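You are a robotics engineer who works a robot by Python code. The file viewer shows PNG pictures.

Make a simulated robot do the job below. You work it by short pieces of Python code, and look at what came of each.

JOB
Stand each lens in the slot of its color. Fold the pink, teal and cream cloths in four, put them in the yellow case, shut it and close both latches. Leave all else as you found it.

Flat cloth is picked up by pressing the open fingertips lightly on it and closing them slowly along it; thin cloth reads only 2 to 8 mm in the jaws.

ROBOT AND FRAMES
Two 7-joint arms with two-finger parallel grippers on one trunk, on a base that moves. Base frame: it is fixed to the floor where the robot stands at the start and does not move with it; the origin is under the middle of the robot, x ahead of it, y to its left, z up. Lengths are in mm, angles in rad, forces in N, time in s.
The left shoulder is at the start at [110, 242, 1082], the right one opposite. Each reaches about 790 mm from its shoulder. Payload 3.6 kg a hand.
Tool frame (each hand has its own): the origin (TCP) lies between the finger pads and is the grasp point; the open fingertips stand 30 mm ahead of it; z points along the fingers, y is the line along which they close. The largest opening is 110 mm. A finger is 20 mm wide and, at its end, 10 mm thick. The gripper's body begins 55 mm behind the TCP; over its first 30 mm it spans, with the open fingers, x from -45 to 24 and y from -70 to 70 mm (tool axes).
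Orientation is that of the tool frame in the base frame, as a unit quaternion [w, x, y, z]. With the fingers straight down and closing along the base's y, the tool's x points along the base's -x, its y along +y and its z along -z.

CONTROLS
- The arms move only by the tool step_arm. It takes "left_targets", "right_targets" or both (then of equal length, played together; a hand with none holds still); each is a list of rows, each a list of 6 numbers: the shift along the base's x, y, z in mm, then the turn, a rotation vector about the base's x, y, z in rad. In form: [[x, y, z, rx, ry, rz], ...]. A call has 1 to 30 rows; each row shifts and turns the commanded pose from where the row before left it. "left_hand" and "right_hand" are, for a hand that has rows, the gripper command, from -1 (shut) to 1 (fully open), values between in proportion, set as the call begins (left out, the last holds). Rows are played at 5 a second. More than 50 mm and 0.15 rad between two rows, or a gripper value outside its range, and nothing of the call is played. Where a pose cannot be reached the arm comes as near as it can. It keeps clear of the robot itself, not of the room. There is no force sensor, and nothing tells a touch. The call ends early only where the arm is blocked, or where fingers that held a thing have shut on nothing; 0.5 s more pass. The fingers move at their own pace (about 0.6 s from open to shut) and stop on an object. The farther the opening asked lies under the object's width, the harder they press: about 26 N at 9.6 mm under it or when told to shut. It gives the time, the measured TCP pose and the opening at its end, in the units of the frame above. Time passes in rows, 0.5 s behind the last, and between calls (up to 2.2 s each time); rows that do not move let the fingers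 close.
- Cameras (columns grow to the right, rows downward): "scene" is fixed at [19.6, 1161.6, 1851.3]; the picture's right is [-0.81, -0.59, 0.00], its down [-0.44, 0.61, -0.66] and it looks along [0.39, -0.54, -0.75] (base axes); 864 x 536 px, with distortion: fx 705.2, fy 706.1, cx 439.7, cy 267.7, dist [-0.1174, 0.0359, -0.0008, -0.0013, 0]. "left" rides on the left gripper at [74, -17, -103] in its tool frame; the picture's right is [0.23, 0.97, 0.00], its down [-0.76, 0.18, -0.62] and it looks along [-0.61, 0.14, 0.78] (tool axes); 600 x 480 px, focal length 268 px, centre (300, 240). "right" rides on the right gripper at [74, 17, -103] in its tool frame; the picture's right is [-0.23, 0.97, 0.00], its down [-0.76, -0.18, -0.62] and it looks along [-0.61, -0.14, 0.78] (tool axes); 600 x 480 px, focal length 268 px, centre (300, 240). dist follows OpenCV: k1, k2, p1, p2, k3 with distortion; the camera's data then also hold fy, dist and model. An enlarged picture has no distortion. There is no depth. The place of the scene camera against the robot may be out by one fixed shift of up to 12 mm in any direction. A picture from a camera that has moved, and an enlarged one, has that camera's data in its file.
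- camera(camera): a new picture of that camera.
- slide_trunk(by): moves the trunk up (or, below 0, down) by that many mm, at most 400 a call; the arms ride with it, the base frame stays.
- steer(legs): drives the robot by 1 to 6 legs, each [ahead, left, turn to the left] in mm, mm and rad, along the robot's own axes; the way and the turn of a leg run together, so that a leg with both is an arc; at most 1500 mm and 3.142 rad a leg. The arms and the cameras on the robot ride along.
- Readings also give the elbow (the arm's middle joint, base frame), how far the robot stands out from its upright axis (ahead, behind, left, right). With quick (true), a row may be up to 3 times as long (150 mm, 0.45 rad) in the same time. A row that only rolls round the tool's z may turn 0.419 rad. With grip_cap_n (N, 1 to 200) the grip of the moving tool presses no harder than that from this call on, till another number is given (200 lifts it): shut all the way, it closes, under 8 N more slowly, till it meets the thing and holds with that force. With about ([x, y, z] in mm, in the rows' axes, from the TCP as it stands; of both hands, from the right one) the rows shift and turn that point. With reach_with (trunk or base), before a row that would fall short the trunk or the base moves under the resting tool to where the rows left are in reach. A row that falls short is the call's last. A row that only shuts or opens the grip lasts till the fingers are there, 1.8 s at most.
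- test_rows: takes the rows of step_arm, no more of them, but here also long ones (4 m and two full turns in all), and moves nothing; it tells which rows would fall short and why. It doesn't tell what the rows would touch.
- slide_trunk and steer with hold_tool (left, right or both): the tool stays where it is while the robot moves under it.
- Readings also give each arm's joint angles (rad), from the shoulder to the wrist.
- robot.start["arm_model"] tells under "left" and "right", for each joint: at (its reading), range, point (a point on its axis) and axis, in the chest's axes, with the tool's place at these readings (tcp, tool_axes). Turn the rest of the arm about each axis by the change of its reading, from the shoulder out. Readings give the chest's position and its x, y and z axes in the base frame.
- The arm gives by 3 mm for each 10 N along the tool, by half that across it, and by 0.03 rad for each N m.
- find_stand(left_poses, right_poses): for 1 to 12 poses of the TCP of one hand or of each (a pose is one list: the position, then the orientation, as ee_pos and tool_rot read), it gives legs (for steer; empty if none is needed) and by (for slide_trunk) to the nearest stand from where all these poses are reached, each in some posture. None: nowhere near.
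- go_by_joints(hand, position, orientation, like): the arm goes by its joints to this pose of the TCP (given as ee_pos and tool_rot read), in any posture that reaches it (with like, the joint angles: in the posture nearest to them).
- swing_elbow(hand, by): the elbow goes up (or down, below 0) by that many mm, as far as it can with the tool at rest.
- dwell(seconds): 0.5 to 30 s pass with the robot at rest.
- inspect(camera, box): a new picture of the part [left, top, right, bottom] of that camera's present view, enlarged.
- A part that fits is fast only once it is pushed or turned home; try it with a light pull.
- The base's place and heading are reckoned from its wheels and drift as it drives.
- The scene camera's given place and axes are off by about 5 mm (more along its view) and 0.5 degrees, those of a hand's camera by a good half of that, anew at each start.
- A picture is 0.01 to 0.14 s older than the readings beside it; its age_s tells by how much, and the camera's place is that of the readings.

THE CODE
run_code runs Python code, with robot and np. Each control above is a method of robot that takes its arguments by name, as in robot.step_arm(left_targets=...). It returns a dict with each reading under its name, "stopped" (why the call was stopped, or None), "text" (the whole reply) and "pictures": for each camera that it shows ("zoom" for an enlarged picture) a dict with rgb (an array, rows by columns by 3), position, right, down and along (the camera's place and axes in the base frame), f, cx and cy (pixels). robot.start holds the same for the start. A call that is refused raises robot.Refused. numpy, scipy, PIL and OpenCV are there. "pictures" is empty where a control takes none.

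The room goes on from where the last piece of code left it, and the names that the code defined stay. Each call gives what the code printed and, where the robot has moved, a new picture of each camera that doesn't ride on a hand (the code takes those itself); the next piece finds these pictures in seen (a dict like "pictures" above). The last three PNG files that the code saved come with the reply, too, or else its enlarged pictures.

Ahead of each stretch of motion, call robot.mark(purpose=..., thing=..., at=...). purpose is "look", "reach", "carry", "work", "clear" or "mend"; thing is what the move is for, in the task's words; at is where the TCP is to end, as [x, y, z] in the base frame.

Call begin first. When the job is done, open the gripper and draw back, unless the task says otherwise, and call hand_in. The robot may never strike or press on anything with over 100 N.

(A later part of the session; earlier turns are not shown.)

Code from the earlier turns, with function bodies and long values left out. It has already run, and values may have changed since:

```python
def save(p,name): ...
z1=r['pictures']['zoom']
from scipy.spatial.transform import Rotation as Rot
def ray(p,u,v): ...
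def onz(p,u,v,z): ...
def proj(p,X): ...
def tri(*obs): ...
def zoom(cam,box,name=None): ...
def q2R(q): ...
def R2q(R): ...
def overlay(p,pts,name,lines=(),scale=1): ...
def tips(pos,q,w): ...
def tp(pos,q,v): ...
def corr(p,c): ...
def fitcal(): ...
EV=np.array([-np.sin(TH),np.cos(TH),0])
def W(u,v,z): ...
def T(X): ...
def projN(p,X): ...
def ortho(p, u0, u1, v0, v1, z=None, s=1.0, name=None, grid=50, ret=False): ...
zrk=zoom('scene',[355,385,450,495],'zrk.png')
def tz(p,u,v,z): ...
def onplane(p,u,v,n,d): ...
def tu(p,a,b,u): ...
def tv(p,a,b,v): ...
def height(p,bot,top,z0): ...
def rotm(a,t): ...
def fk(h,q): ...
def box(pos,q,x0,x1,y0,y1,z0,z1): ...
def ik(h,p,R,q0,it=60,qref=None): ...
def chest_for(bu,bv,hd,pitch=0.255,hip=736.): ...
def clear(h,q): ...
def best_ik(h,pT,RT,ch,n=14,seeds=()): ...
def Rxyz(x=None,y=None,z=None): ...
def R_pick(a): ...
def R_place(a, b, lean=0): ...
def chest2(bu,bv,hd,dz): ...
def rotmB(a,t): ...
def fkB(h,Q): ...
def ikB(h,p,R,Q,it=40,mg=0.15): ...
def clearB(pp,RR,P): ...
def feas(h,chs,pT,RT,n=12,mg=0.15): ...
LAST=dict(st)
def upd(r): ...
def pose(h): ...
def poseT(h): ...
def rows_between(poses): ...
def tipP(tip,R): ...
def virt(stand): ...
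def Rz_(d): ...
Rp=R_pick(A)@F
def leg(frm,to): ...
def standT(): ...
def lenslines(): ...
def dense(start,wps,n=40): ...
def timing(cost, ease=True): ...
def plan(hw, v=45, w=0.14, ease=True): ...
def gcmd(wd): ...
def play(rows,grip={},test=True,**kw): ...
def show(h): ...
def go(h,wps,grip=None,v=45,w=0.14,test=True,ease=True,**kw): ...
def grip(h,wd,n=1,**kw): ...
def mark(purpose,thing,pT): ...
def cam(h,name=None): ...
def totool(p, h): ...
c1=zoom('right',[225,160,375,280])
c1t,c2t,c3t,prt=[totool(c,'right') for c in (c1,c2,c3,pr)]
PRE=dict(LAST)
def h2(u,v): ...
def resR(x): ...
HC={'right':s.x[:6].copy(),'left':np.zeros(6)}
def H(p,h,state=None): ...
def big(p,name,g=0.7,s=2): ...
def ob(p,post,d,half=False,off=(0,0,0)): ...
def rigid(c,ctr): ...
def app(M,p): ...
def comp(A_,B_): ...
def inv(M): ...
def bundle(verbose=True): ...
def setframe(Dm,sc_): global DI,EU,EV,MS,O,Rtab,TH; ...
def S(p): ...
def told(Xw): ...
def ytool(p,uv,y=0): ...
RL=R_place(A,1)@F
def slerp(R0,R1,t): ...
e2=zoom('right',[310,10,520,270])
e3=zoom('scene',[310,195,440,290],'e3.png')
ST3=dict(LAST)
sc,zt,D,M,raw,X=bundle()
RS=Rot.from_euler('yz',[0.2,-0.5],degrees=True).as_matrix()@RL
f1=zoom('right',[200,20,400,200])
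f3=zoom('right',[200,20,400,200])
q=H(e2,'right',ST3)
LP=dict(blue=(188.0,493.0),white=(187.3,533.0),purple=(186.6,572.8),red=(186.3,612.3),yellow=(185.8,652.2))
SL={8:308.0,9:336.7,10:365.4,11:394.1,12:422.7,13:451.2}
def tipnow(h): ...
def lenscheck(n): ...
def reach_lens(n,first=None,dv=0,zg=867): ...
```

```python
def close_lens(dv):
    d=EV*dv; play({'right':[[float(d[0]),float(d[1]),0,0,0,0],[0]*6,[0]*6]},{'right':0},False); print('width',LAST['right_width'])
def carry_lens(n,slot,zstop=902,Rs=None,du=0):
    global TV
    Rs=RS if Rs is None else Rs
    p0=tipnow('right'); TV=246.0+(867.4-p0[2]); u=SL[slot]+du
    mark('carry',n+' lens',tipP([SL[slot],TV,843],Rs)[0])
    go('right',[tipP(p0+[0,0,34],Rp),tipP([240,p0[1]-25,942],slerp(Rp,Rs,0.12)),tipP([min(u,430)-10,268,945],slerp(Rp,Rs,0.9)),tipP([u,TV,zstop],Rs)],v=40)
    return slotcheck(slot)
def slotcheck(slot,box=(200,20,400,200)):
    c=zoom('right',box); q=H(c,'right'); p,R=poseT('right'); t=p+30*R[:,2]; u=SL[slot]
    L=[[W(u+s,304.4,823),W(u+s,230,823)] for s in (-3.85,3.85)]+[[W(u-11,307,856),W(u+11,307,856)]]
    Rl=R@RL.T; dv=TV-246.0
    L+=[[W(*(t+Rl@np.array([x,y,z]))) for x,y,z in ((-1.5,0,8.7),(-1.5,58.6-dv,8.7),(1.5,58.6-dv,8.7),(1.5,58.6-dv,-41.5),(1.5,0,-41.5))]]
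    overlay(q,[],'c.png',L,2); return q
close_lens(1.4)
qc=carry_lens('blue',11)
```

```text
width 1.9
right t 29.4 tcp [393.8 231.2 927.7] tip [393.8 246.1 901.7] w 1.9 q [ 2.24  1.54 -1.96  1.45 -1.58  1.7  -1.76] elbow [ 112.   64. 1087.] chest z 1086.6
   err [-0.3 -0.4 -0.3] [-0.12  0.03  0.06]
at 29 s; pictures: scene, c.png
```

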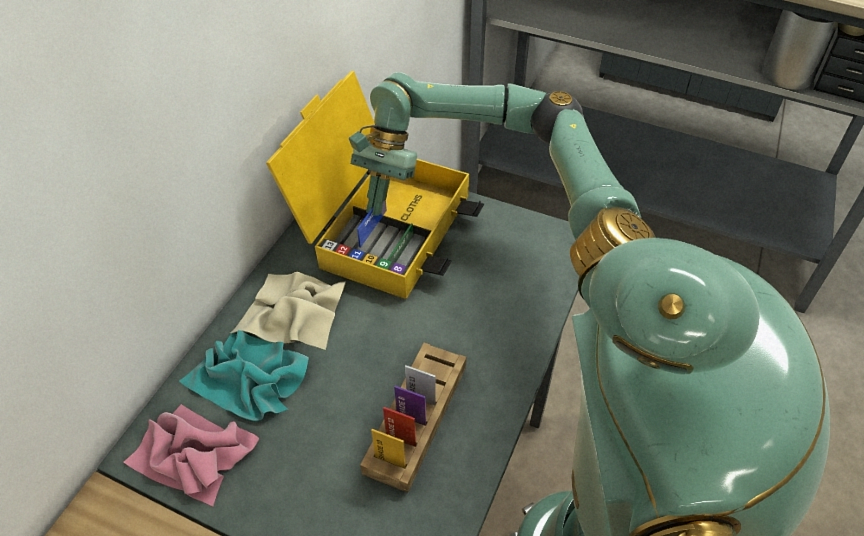

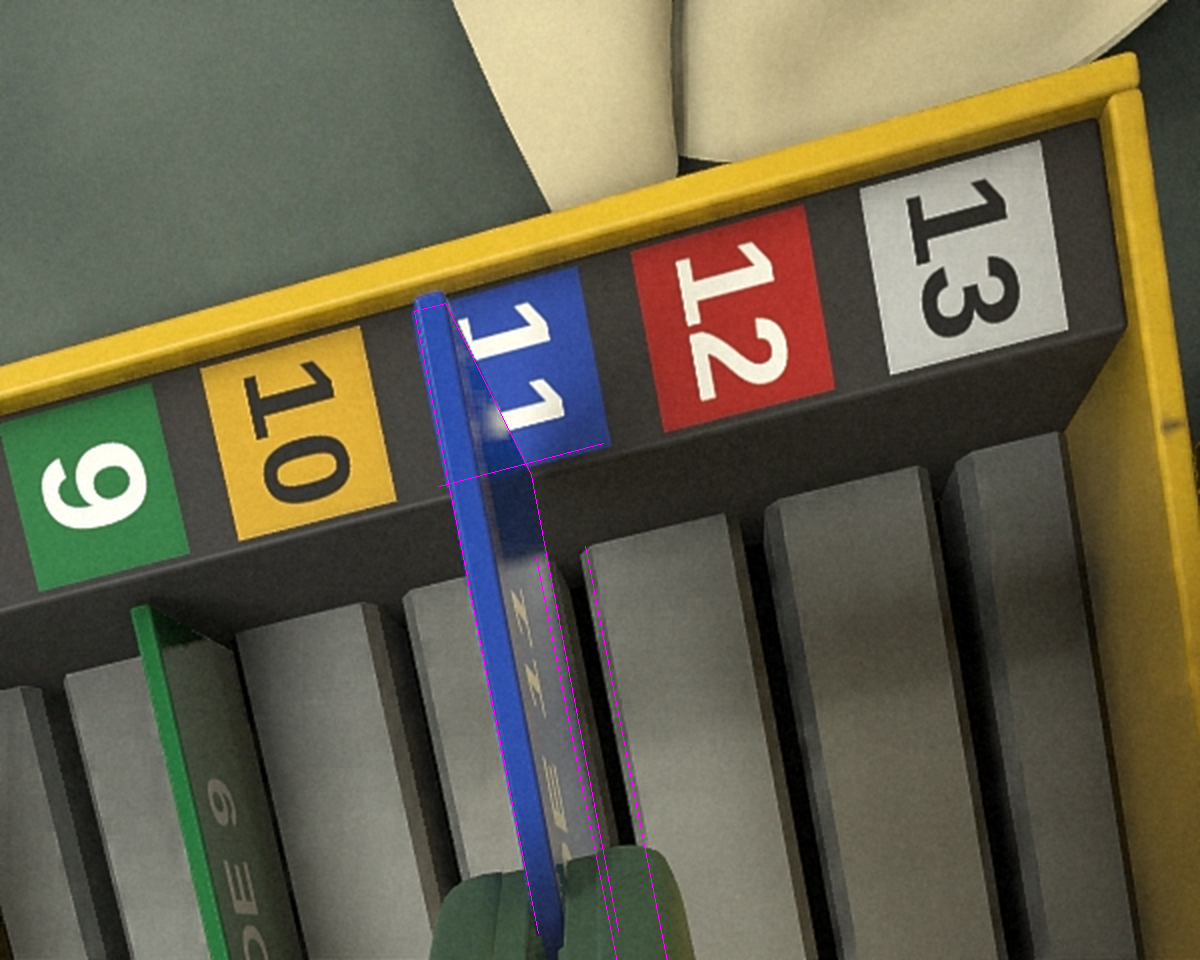

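```python
def insert(u,v,z=842.5,Rs=None):
    Rs=RS if Rs is None else Rs
    go('right',[tipP([u,v,895],Rs),tipP([u,v,866],Rs),tipP([u,v,z],Rs)],v=14)
insert(394.8,245.3)
c=zoom('right',[200,20,400,200]); big(c,'f1.png',1)
p,R=poseT('right'); assert abs(tipnow('right')[2]-842.5)<1.5
mark('clear','blue lens',tipP([394,240,882],RS)[0]); grip('right',15)
zoom('scene',[320,200,430,285],'f2.png')
qc=reach_lens('white',dv=0.9)
```

```text
right t 30.8 tcp [395.1 230.5 868.7] tip [395.  245.5 842.7] w 1.9 q [ 2.09  1.52 -2.01  1.43 -1.45  1.49 -1.77] elbow [ 118.   67. 1081.] chest z 1086.6
   err [0.3 0.2 0.2] [-0.1   0.23 -0.06]
right width 14.9
right t 35.6 tcp [200.2 534.6 881.8] tip [174.3 534.7 866.8] w 14.9 q [ 1.84  0.67 -1.93  1.5  -1.23  2.01  0.45] elbow [ 255.  284. 1075.] chest z 1087.0
   err [-0.   0.7 -0.2] [ 0.   -0.11 -0.33]
at 36 s; pictures: scene, f1.png, f2.png, c.png
```

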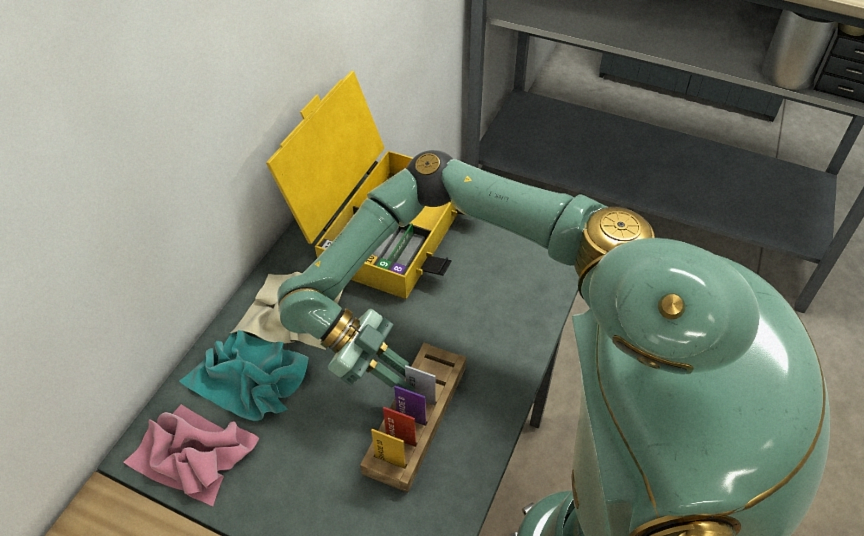

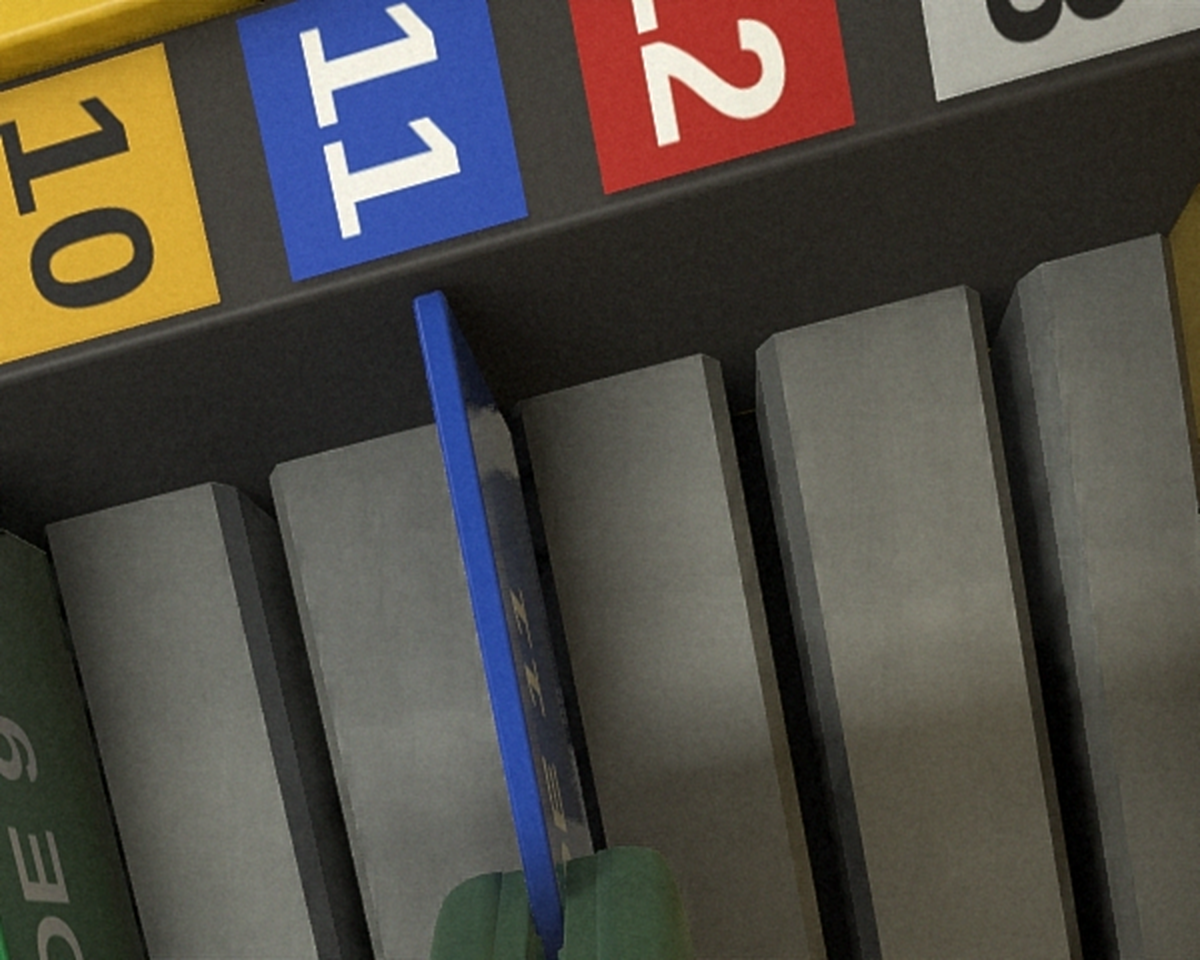

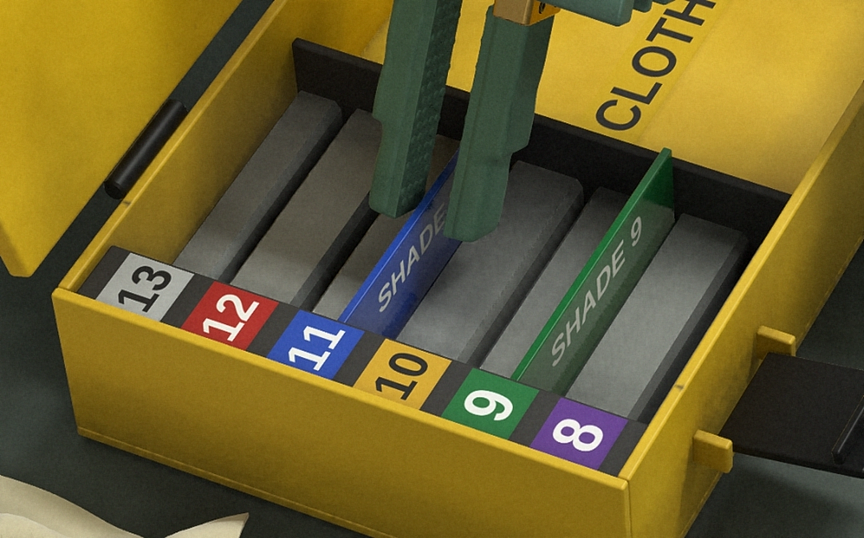

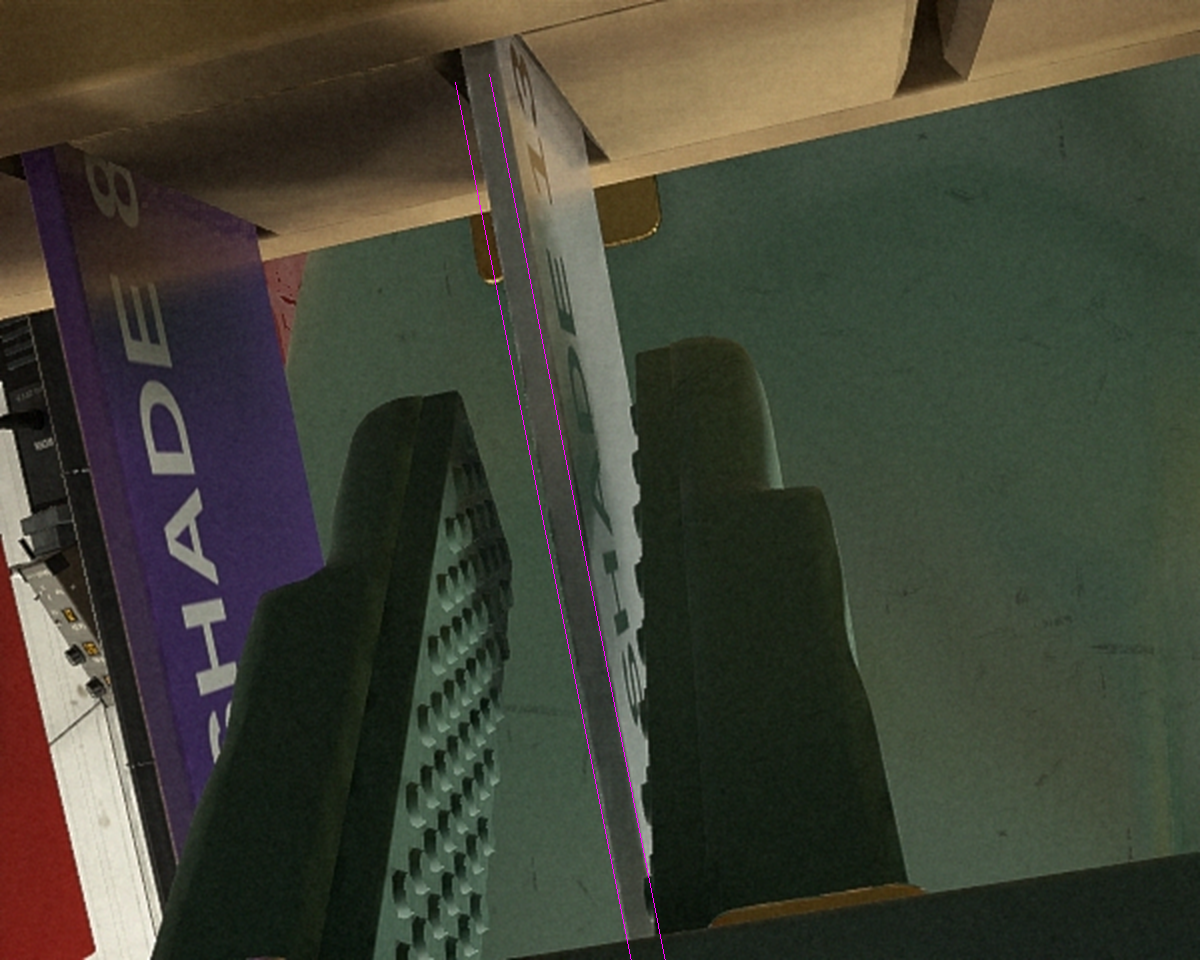

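```python
close_lens(-0.6)
LAM=9.
R13=Rot.from_euler('y',-LAM,degrees=True).as_matrix()@RS
SL[13]=452.2; SL[12]=423.5; SL[11]=394.8; SL[10]=365.8
def leanu(slot,z,lam): return SL[slot]-(z-817.5)*np.tan(np.radians(lam))
qc=carry_lens('white',13,zstop=902,Rs=R13,du=leanu(13,902,LAM)-SL[13])
zoom('scene',[290,120,440,270],'f2.png')
```

```text
width 1.9
right t 41.0 tcp [435.3 230.8 927.9] tip [439.4 245.8 902.2] w 1.9 q [ 2.2   1.48 -1.96  1.37 -1.51  1.51 -1.79] elbow [ 126.   72. 1092.] chest z 1087.0
   err [ 0.5 -0.7  0.2] [-0.    0.06 -0.27]
at 41 s; pictures: scene, c.png, f2.png
```

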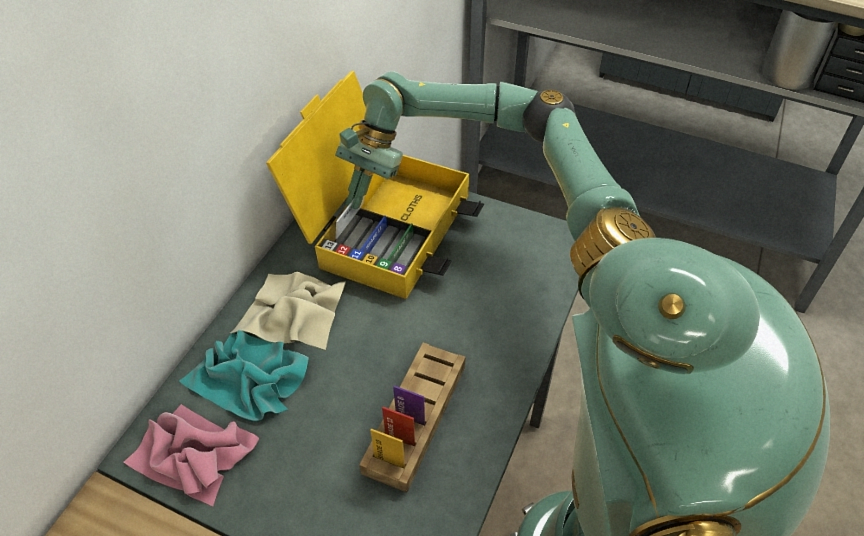

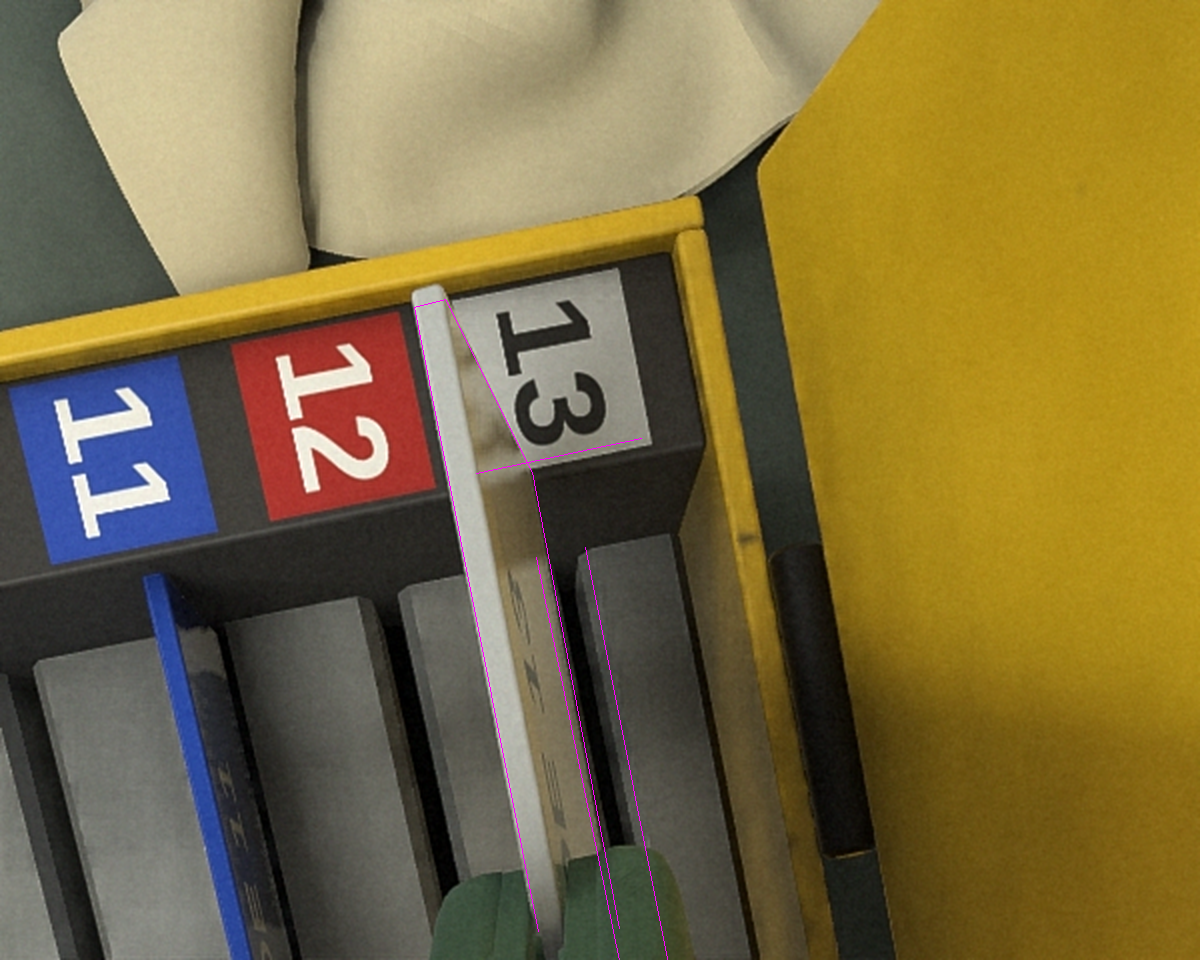

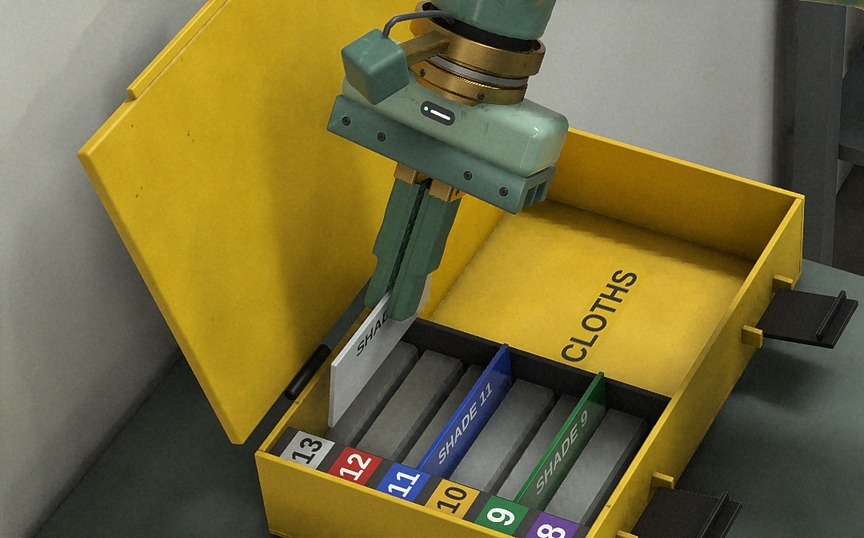

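```python
Xl,e=tri((qc,*h2(759,170)),(H(e2,'right',ST3),*h2(913,10))); print(T(Xl),e)
print('lid edge',tv(qc,*h2(880,0),T(Xl)[1]))
setframe(D[1],sc)
q=S(e3); print('scene lid corner',tv(q,73,274,333),tv(q,55,272,333), 'case corner',tv(q,92,290,333))
def bodyclear(tip,R):
    p=np.array(tip)-30*R[:,2]; c=[p+R@np.array([x,y,z]) for x in (-23.2,23.2) for y in (-55.5,55.5) for z in (-54,-73,-100)]
    return min(479+(X[2]-866)*0.325-X[0] for X in c)
for lam in (8,9,10):
    R_=Rot.from_euler('y',-lam,degrees=True).as_matrix()@RS
    print(lam,[round(bodyclear([leanu(13,z,lam),245,z],R_),1) for z in (858,855,852,849)])
print('slot12',[round(bodyclear([SL[12],245,z],RS),1) for z in (845,842)])
```

```text
[483.84 334.28 858.19] [0.5, 0.5]
lid edge [492.41 334.28 888.13]
scene lid corner [481.13 333.   871.24] [488.32 333.   869.14] case corner [474.64 333.   866.28]
8 [np.float64(5.9), np.float64(4.5), np.float64(3.1), np.float64(1.7)]
9 [np.float64(8.0), np.float64(6.6), np.float64(5.1), np.float64(3.7)]
10 [np.float64(10.2), np.float64(8.7), np.float64(7.2), np.float64(5.7)]
slot12 [np.float64(13.3), np.float64(12.3)]
at 41 s; pictures: none, as the robot has not moved
```

```python
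go('right',[tipP([leanu(13,z,LAM)+0.2,244.8,z],R13) for z in (895,866,853)],v=12)
c=zoom('right',[200,20,400,200]); big(c,'f1.png',1)
zoom('scene',[300,140,420,270],'f2.png')
```

```text
right t 42.4 tcp [443.3 230.  879.5] tip [447.4 245.  853.8] w 1.9 q [ 2.07  1.45 -1.99  1.32 -1.38  1.35 -1.83] elbow [ 135.   77. 1086.] chest z 1087.0
   err [0.6 0.2 0.8] [-0.05 -0.17  0.11]
at 42 s; pictures: scene, f1.png, f2.png
```

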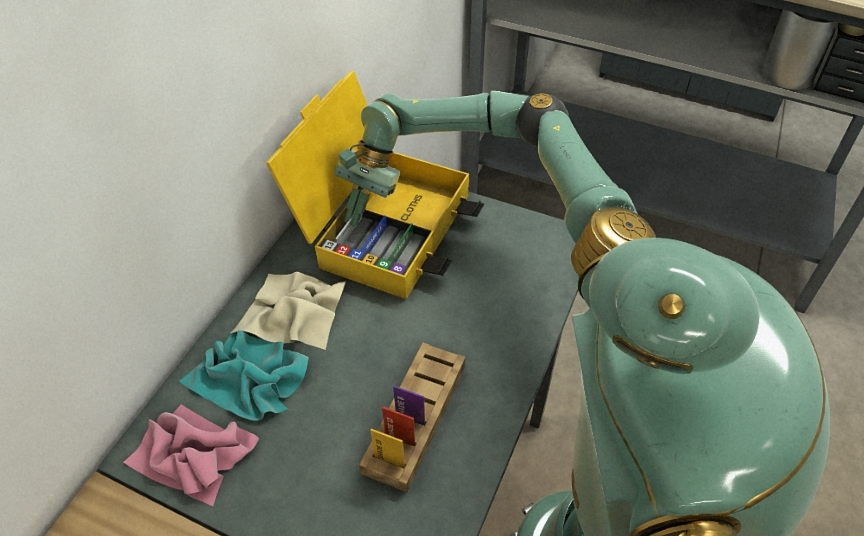

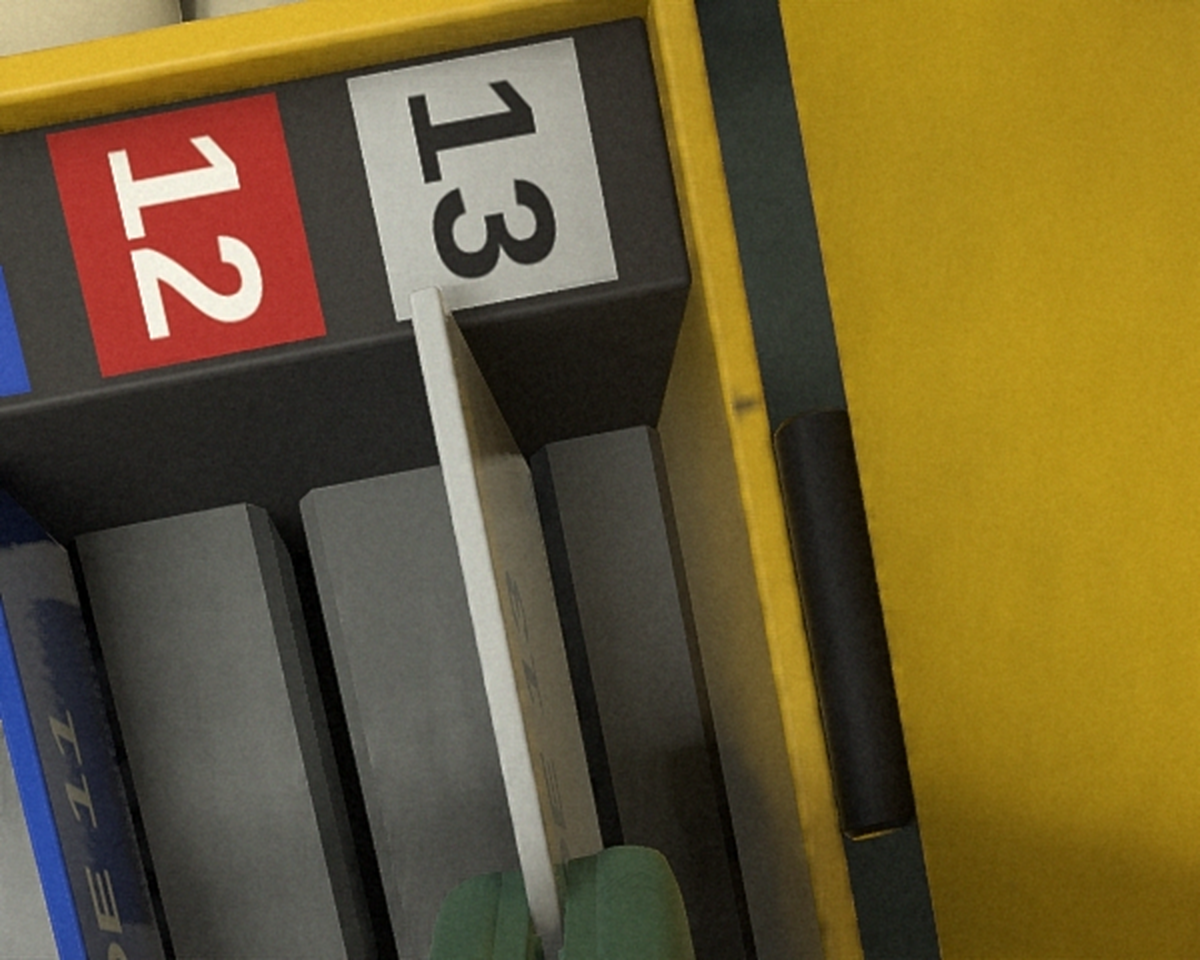

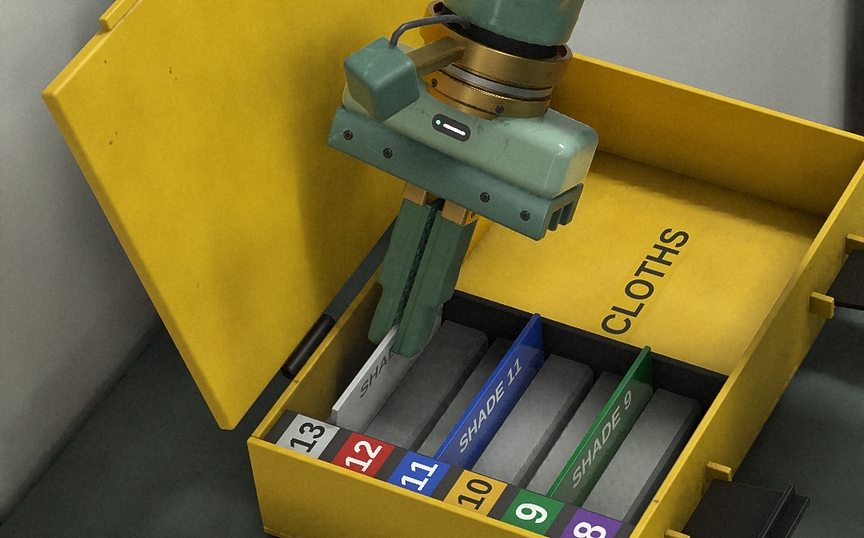

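```python
mark('clear','white lens',tipP([438,240,885],R13)[0]); grip('right',14)
c=zoom('right',[200,20,400,200]); big(c,'f1.png',1)
zoom('scene',[310,190,430,285],'f2.png')
```

```text
right width 13.8
at 43 s; pictures: scene, f1.png, f2.png
```

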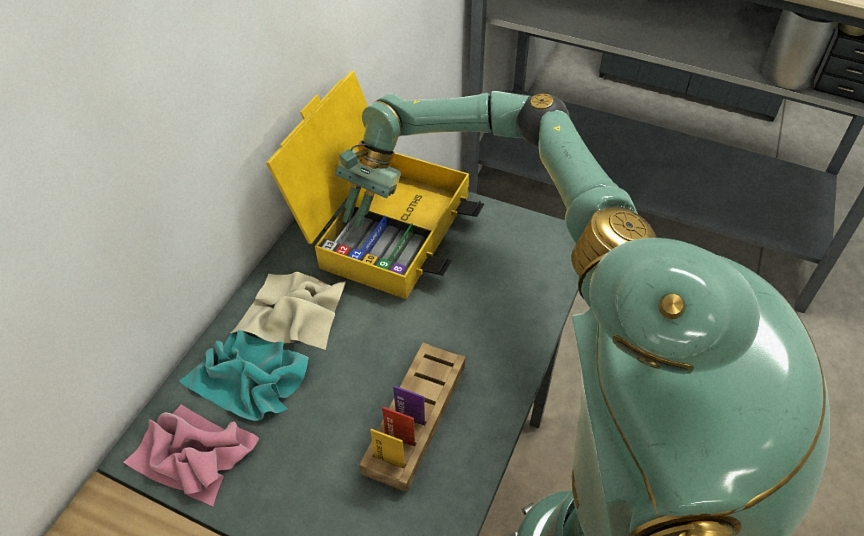

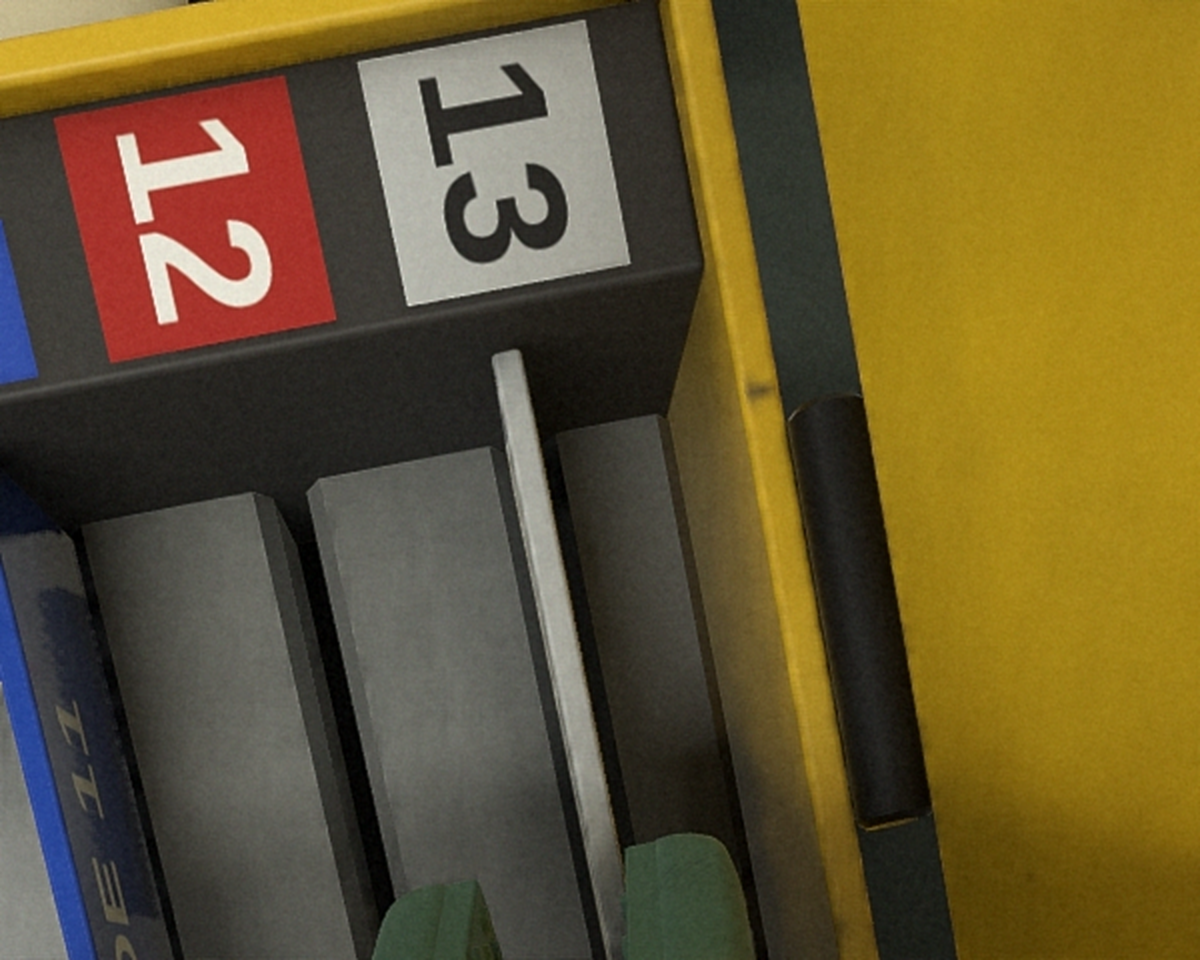

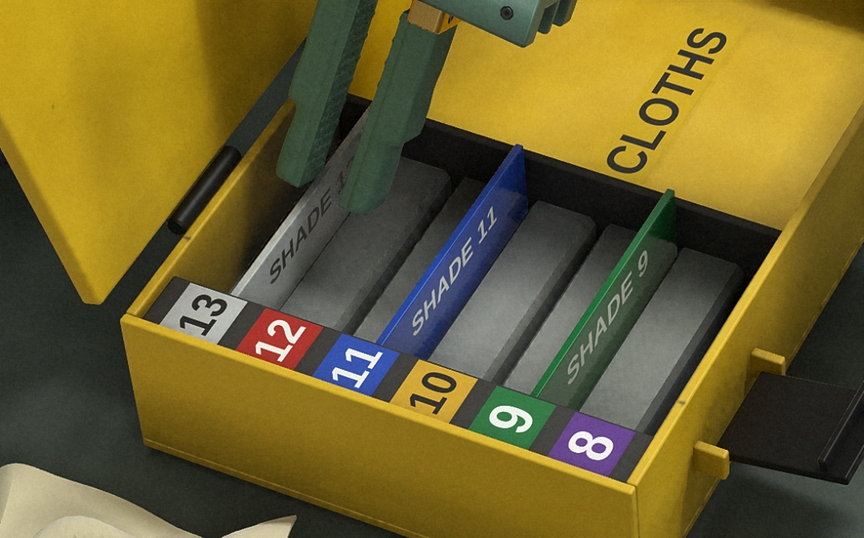

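```python
qc=reach_lens('purple',first=[tipP([434,241,884],R13)],dv=1.0)
```

```text
right t 47.5 tcp [199.7 574.8 882. ] tip [173.7 574.9 867. ] w 13.8 q [ 1.79  0.56 -1.85  1.4  -1.24  2.03  0.49] elbow [ 258.  318. 1063.] chest z 1085.9
   err [0.1 1.  0. ] [-0.1  -0.1  -0.16]
at 47 s; pictures: scene, c.png
```

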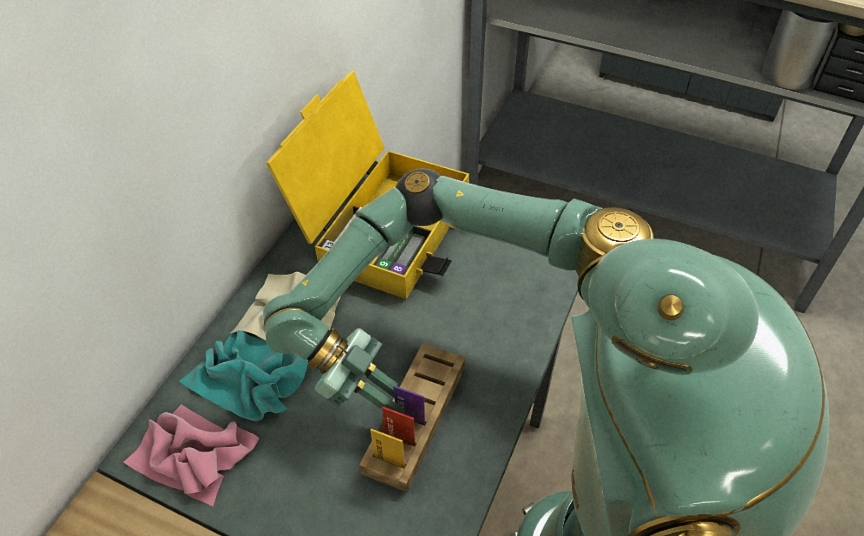

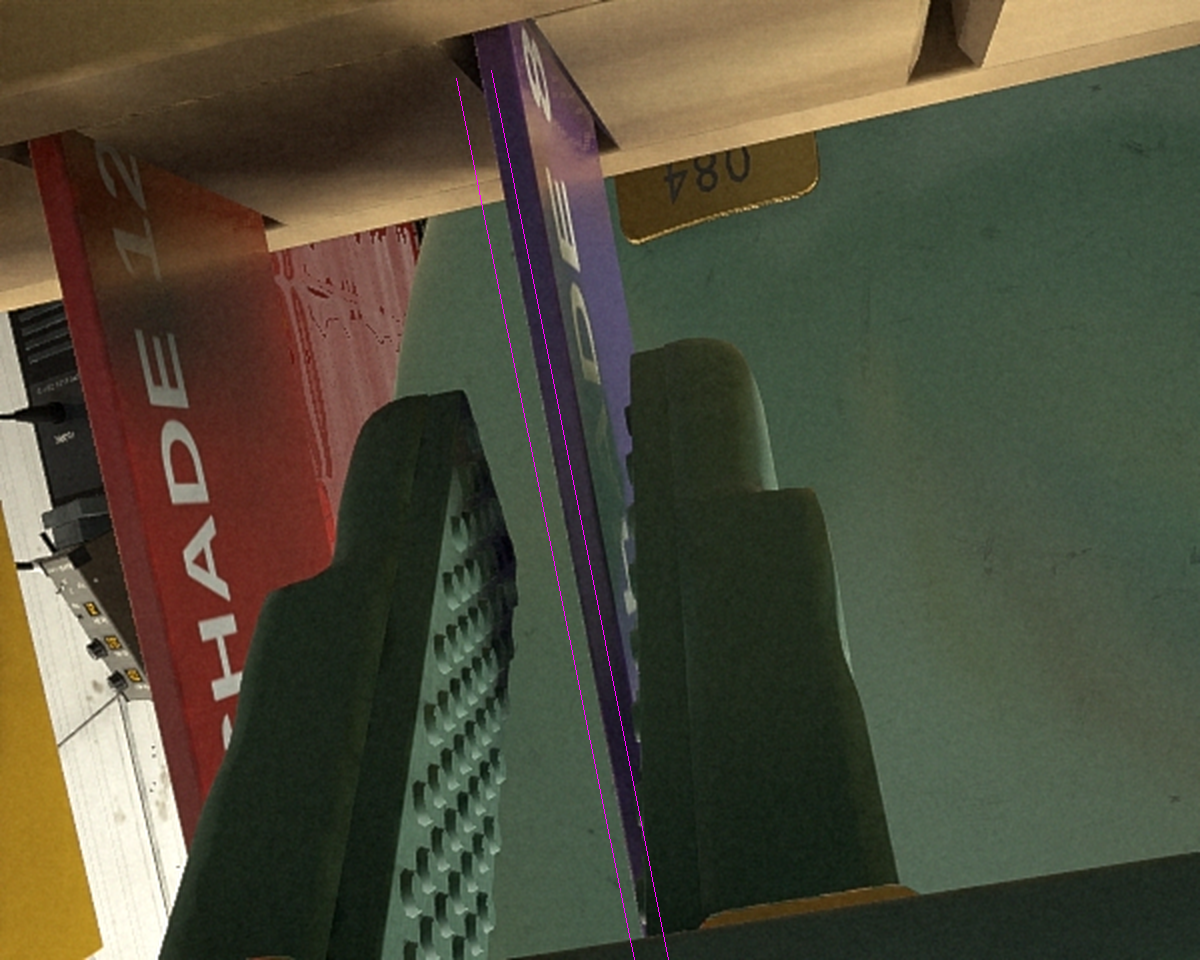

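```python
close_lens(-1.8)
R8=Rot.from_euler('y',1.5,degrees=True).as_matrix()@RS
def carry_lens(n,slot,zstop=902,Rs=None,du=0,dv=0):
    global TV
    Rs=RS if Rs is None else Rs
    p0=tipnow('right'); TV=246.0+(867.4-p0[2])+dv; u=SL[slot]+du
    mark('carry',n+' lens',tipP([SL[slot],TV,843],Rs)[0])
    go('right',[tipP(p0+[0,0,34],Rp),tipP([240,p0[1]-25,942],slerp(Rp,Rs,0.12)),tipP([min(u,430)-10,268,945],slerp(Rp,Rs,0.9)),tipP([u,TV,zstop],Rs)],v=40)
    print('TV',TV); return slotcheck(slot)
qc=carry_lens('purple',8,Rs=R8,du=(902-813)*np.tan(np.radians(1.5)),dv=-2.0)
```

```text
width 1.9
right t 52.2 tcp [311.  229.  927.4] tip [310.4 244.  901.4] w 1.9 q [ 2.42  1.81 -2.    1.81 -1.77  1.84 -1.64] elbow [  48.   33. 1044.] chest z 1086.0
   err [ 0.  -0.3 -0.6] [-0.02  0.03 -0.1 ]
TV 244.27422417466346
at 52 s; pictures: scene, c.png
```

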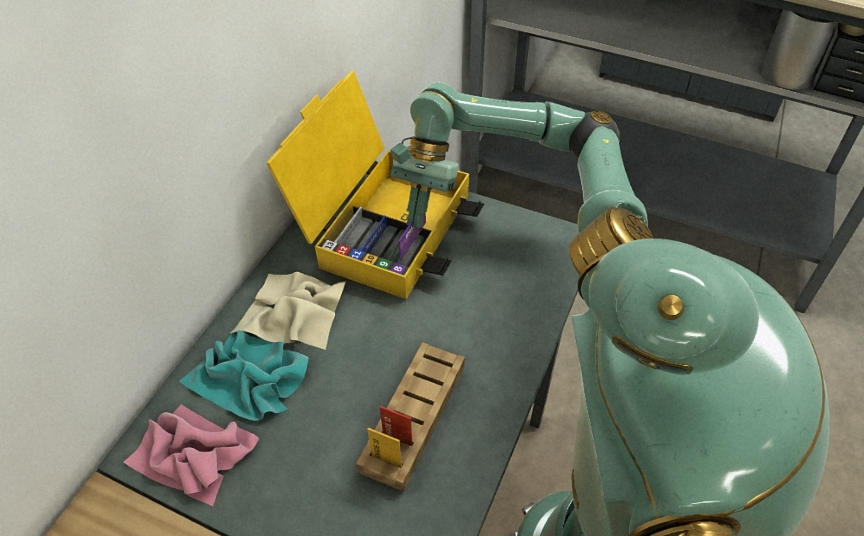

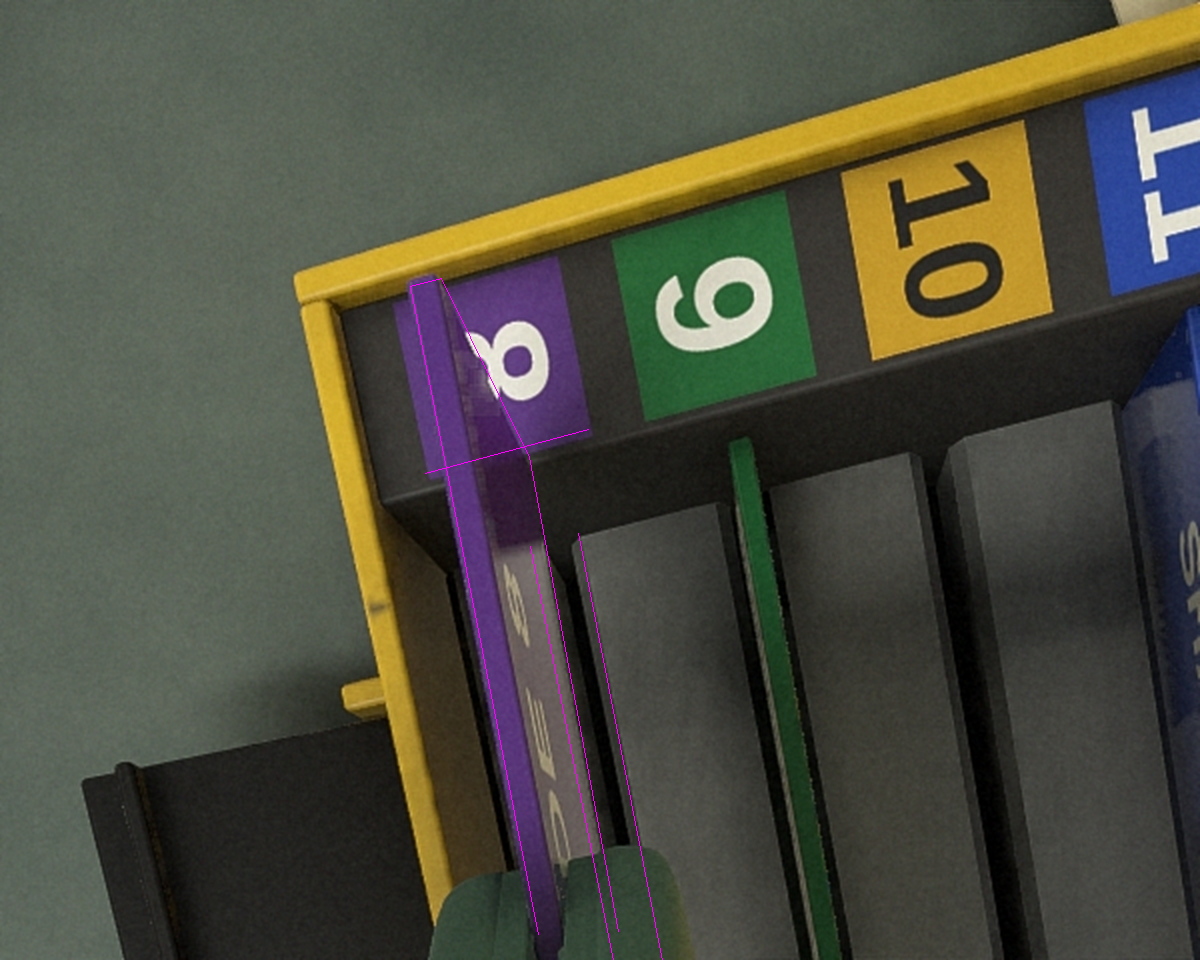

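```python
go('right',[tipP([308.1+(z-813)*np.tan(np.radians(1.5)),243.5,z],R8) for z in (895,866,845)],v=14)
c=zoom('right',[200,20,400,200]); big(c,'f1.png',1)
assert abs(tipnow('right')[2]-845)<1.5
mark('clear','purple lens',tipP([310,238,882],R8)[0]); grip('right',13)
zoom('scene',[320,200,430,285],'f2.png')
zrk3=zoom('scene',[355,385,450,495],'f3.png')
```

```text
right t 53.7 tcp [310.  228.2 871.4] tip [309.1 243.4 845.5] w 1.9 q [ 2.36  1.82 -2.12  1.8  -1.7   1.63 -1.65] elbow [  44.   32. 1041.] chest z 1086.0
   err [ 0.4 -0.3  0.4] [0.3  0.3  0.32]
right width 13.0
at 54 s; pictures: scene, f1.png, f2.png, f3.png
```

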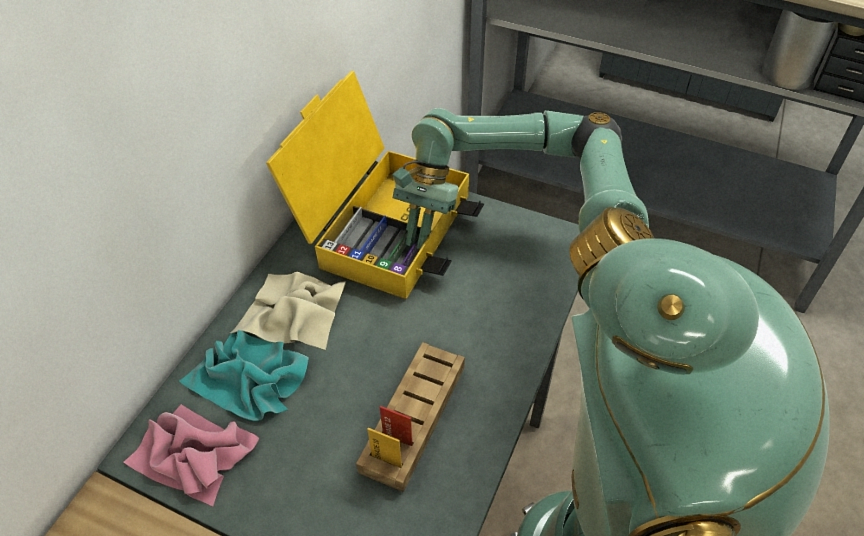

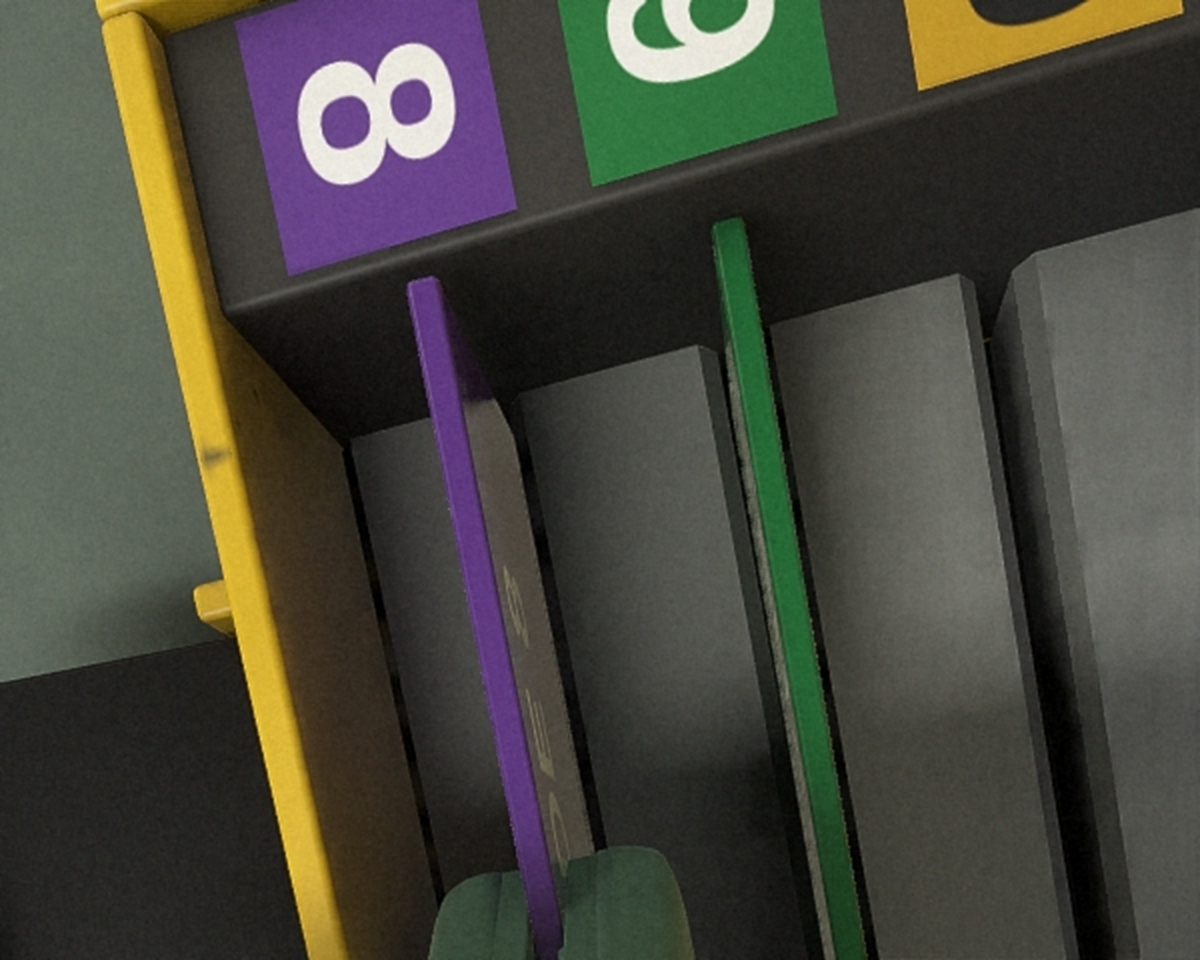

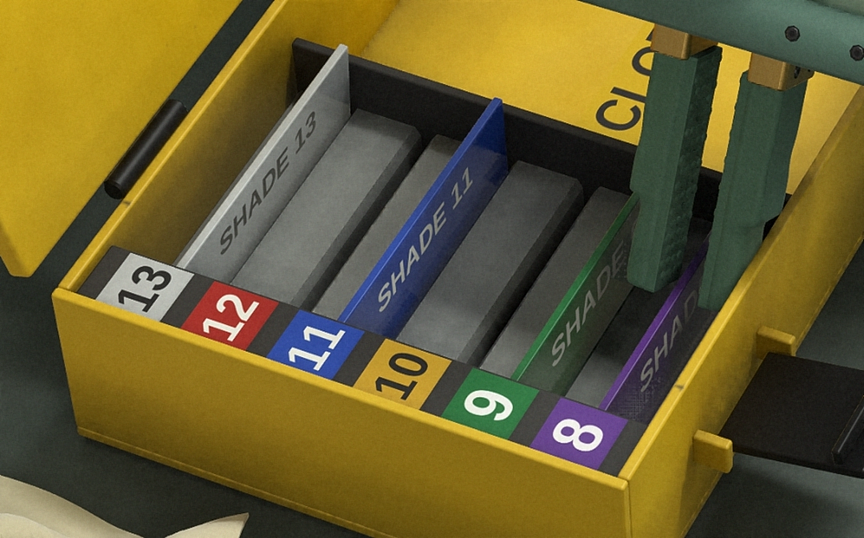

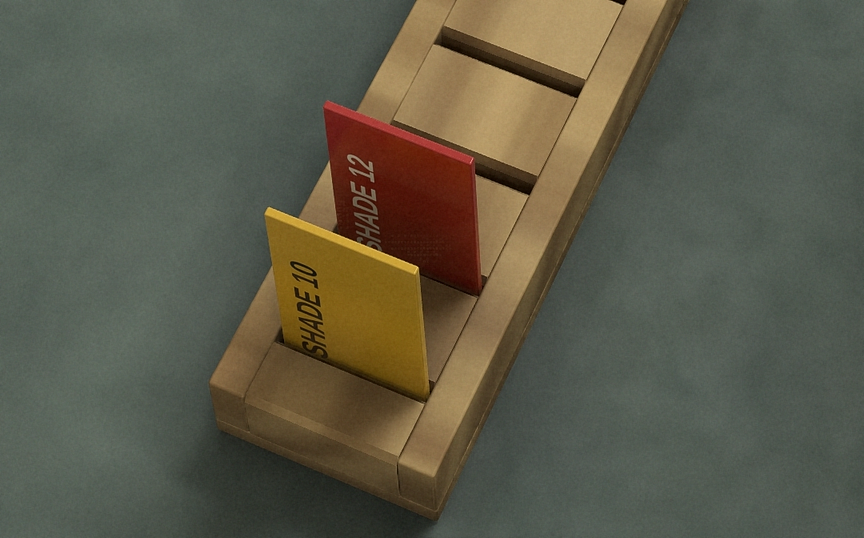

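```python
q0=S(zrk); q=S(zrk3)
for n,a0,a1,b0,b1 in (('red',(346,106),(325,105),(494,162),(472,160)),('yellow',(287,214),(266,212),(439,271),(417,269))):
    d=tz(q,*a1,916)-tz(q0,*a0,916); d2=tz(q,*b1,916)-tz(q0,*b0,916); print(n,d,d2)
    LP[n]=(LP[n][0]+d[0],LP[n][1]+d[1])
print(LP)
qc=reach_lens('red',dv=0.3)
```

```text
red [6.11 2.38 0.  ] [6.45 2.16 0.  ]
yellow [6.12 2.04 0.  ] [6.3  2.13 0.  ]
{'blue': (188.0, 493.0), 'white': (187.3, 533.0), 'purple': (186.6, 572.8), 'red': (np.float64(192.41023817213366), np.float64(614.6799108609746)), 'yellow': (np.float64(191.92043704734147), np.float64(654.236606538895))}
right t 58.7 tcp [205.4 615.4 882. ] tip [179.4 615.2 867. ] w 13.0 q [ 1.82  0.4  -1.93  1.23 -1.17  2.05  0.43] elbow [ 256.  367. 1071.] chest z 1086.5
   err [-0.   0.4  0. ] [-0.37 -0.01  0.27]
at 59 s; pictures: scene, c.png
```

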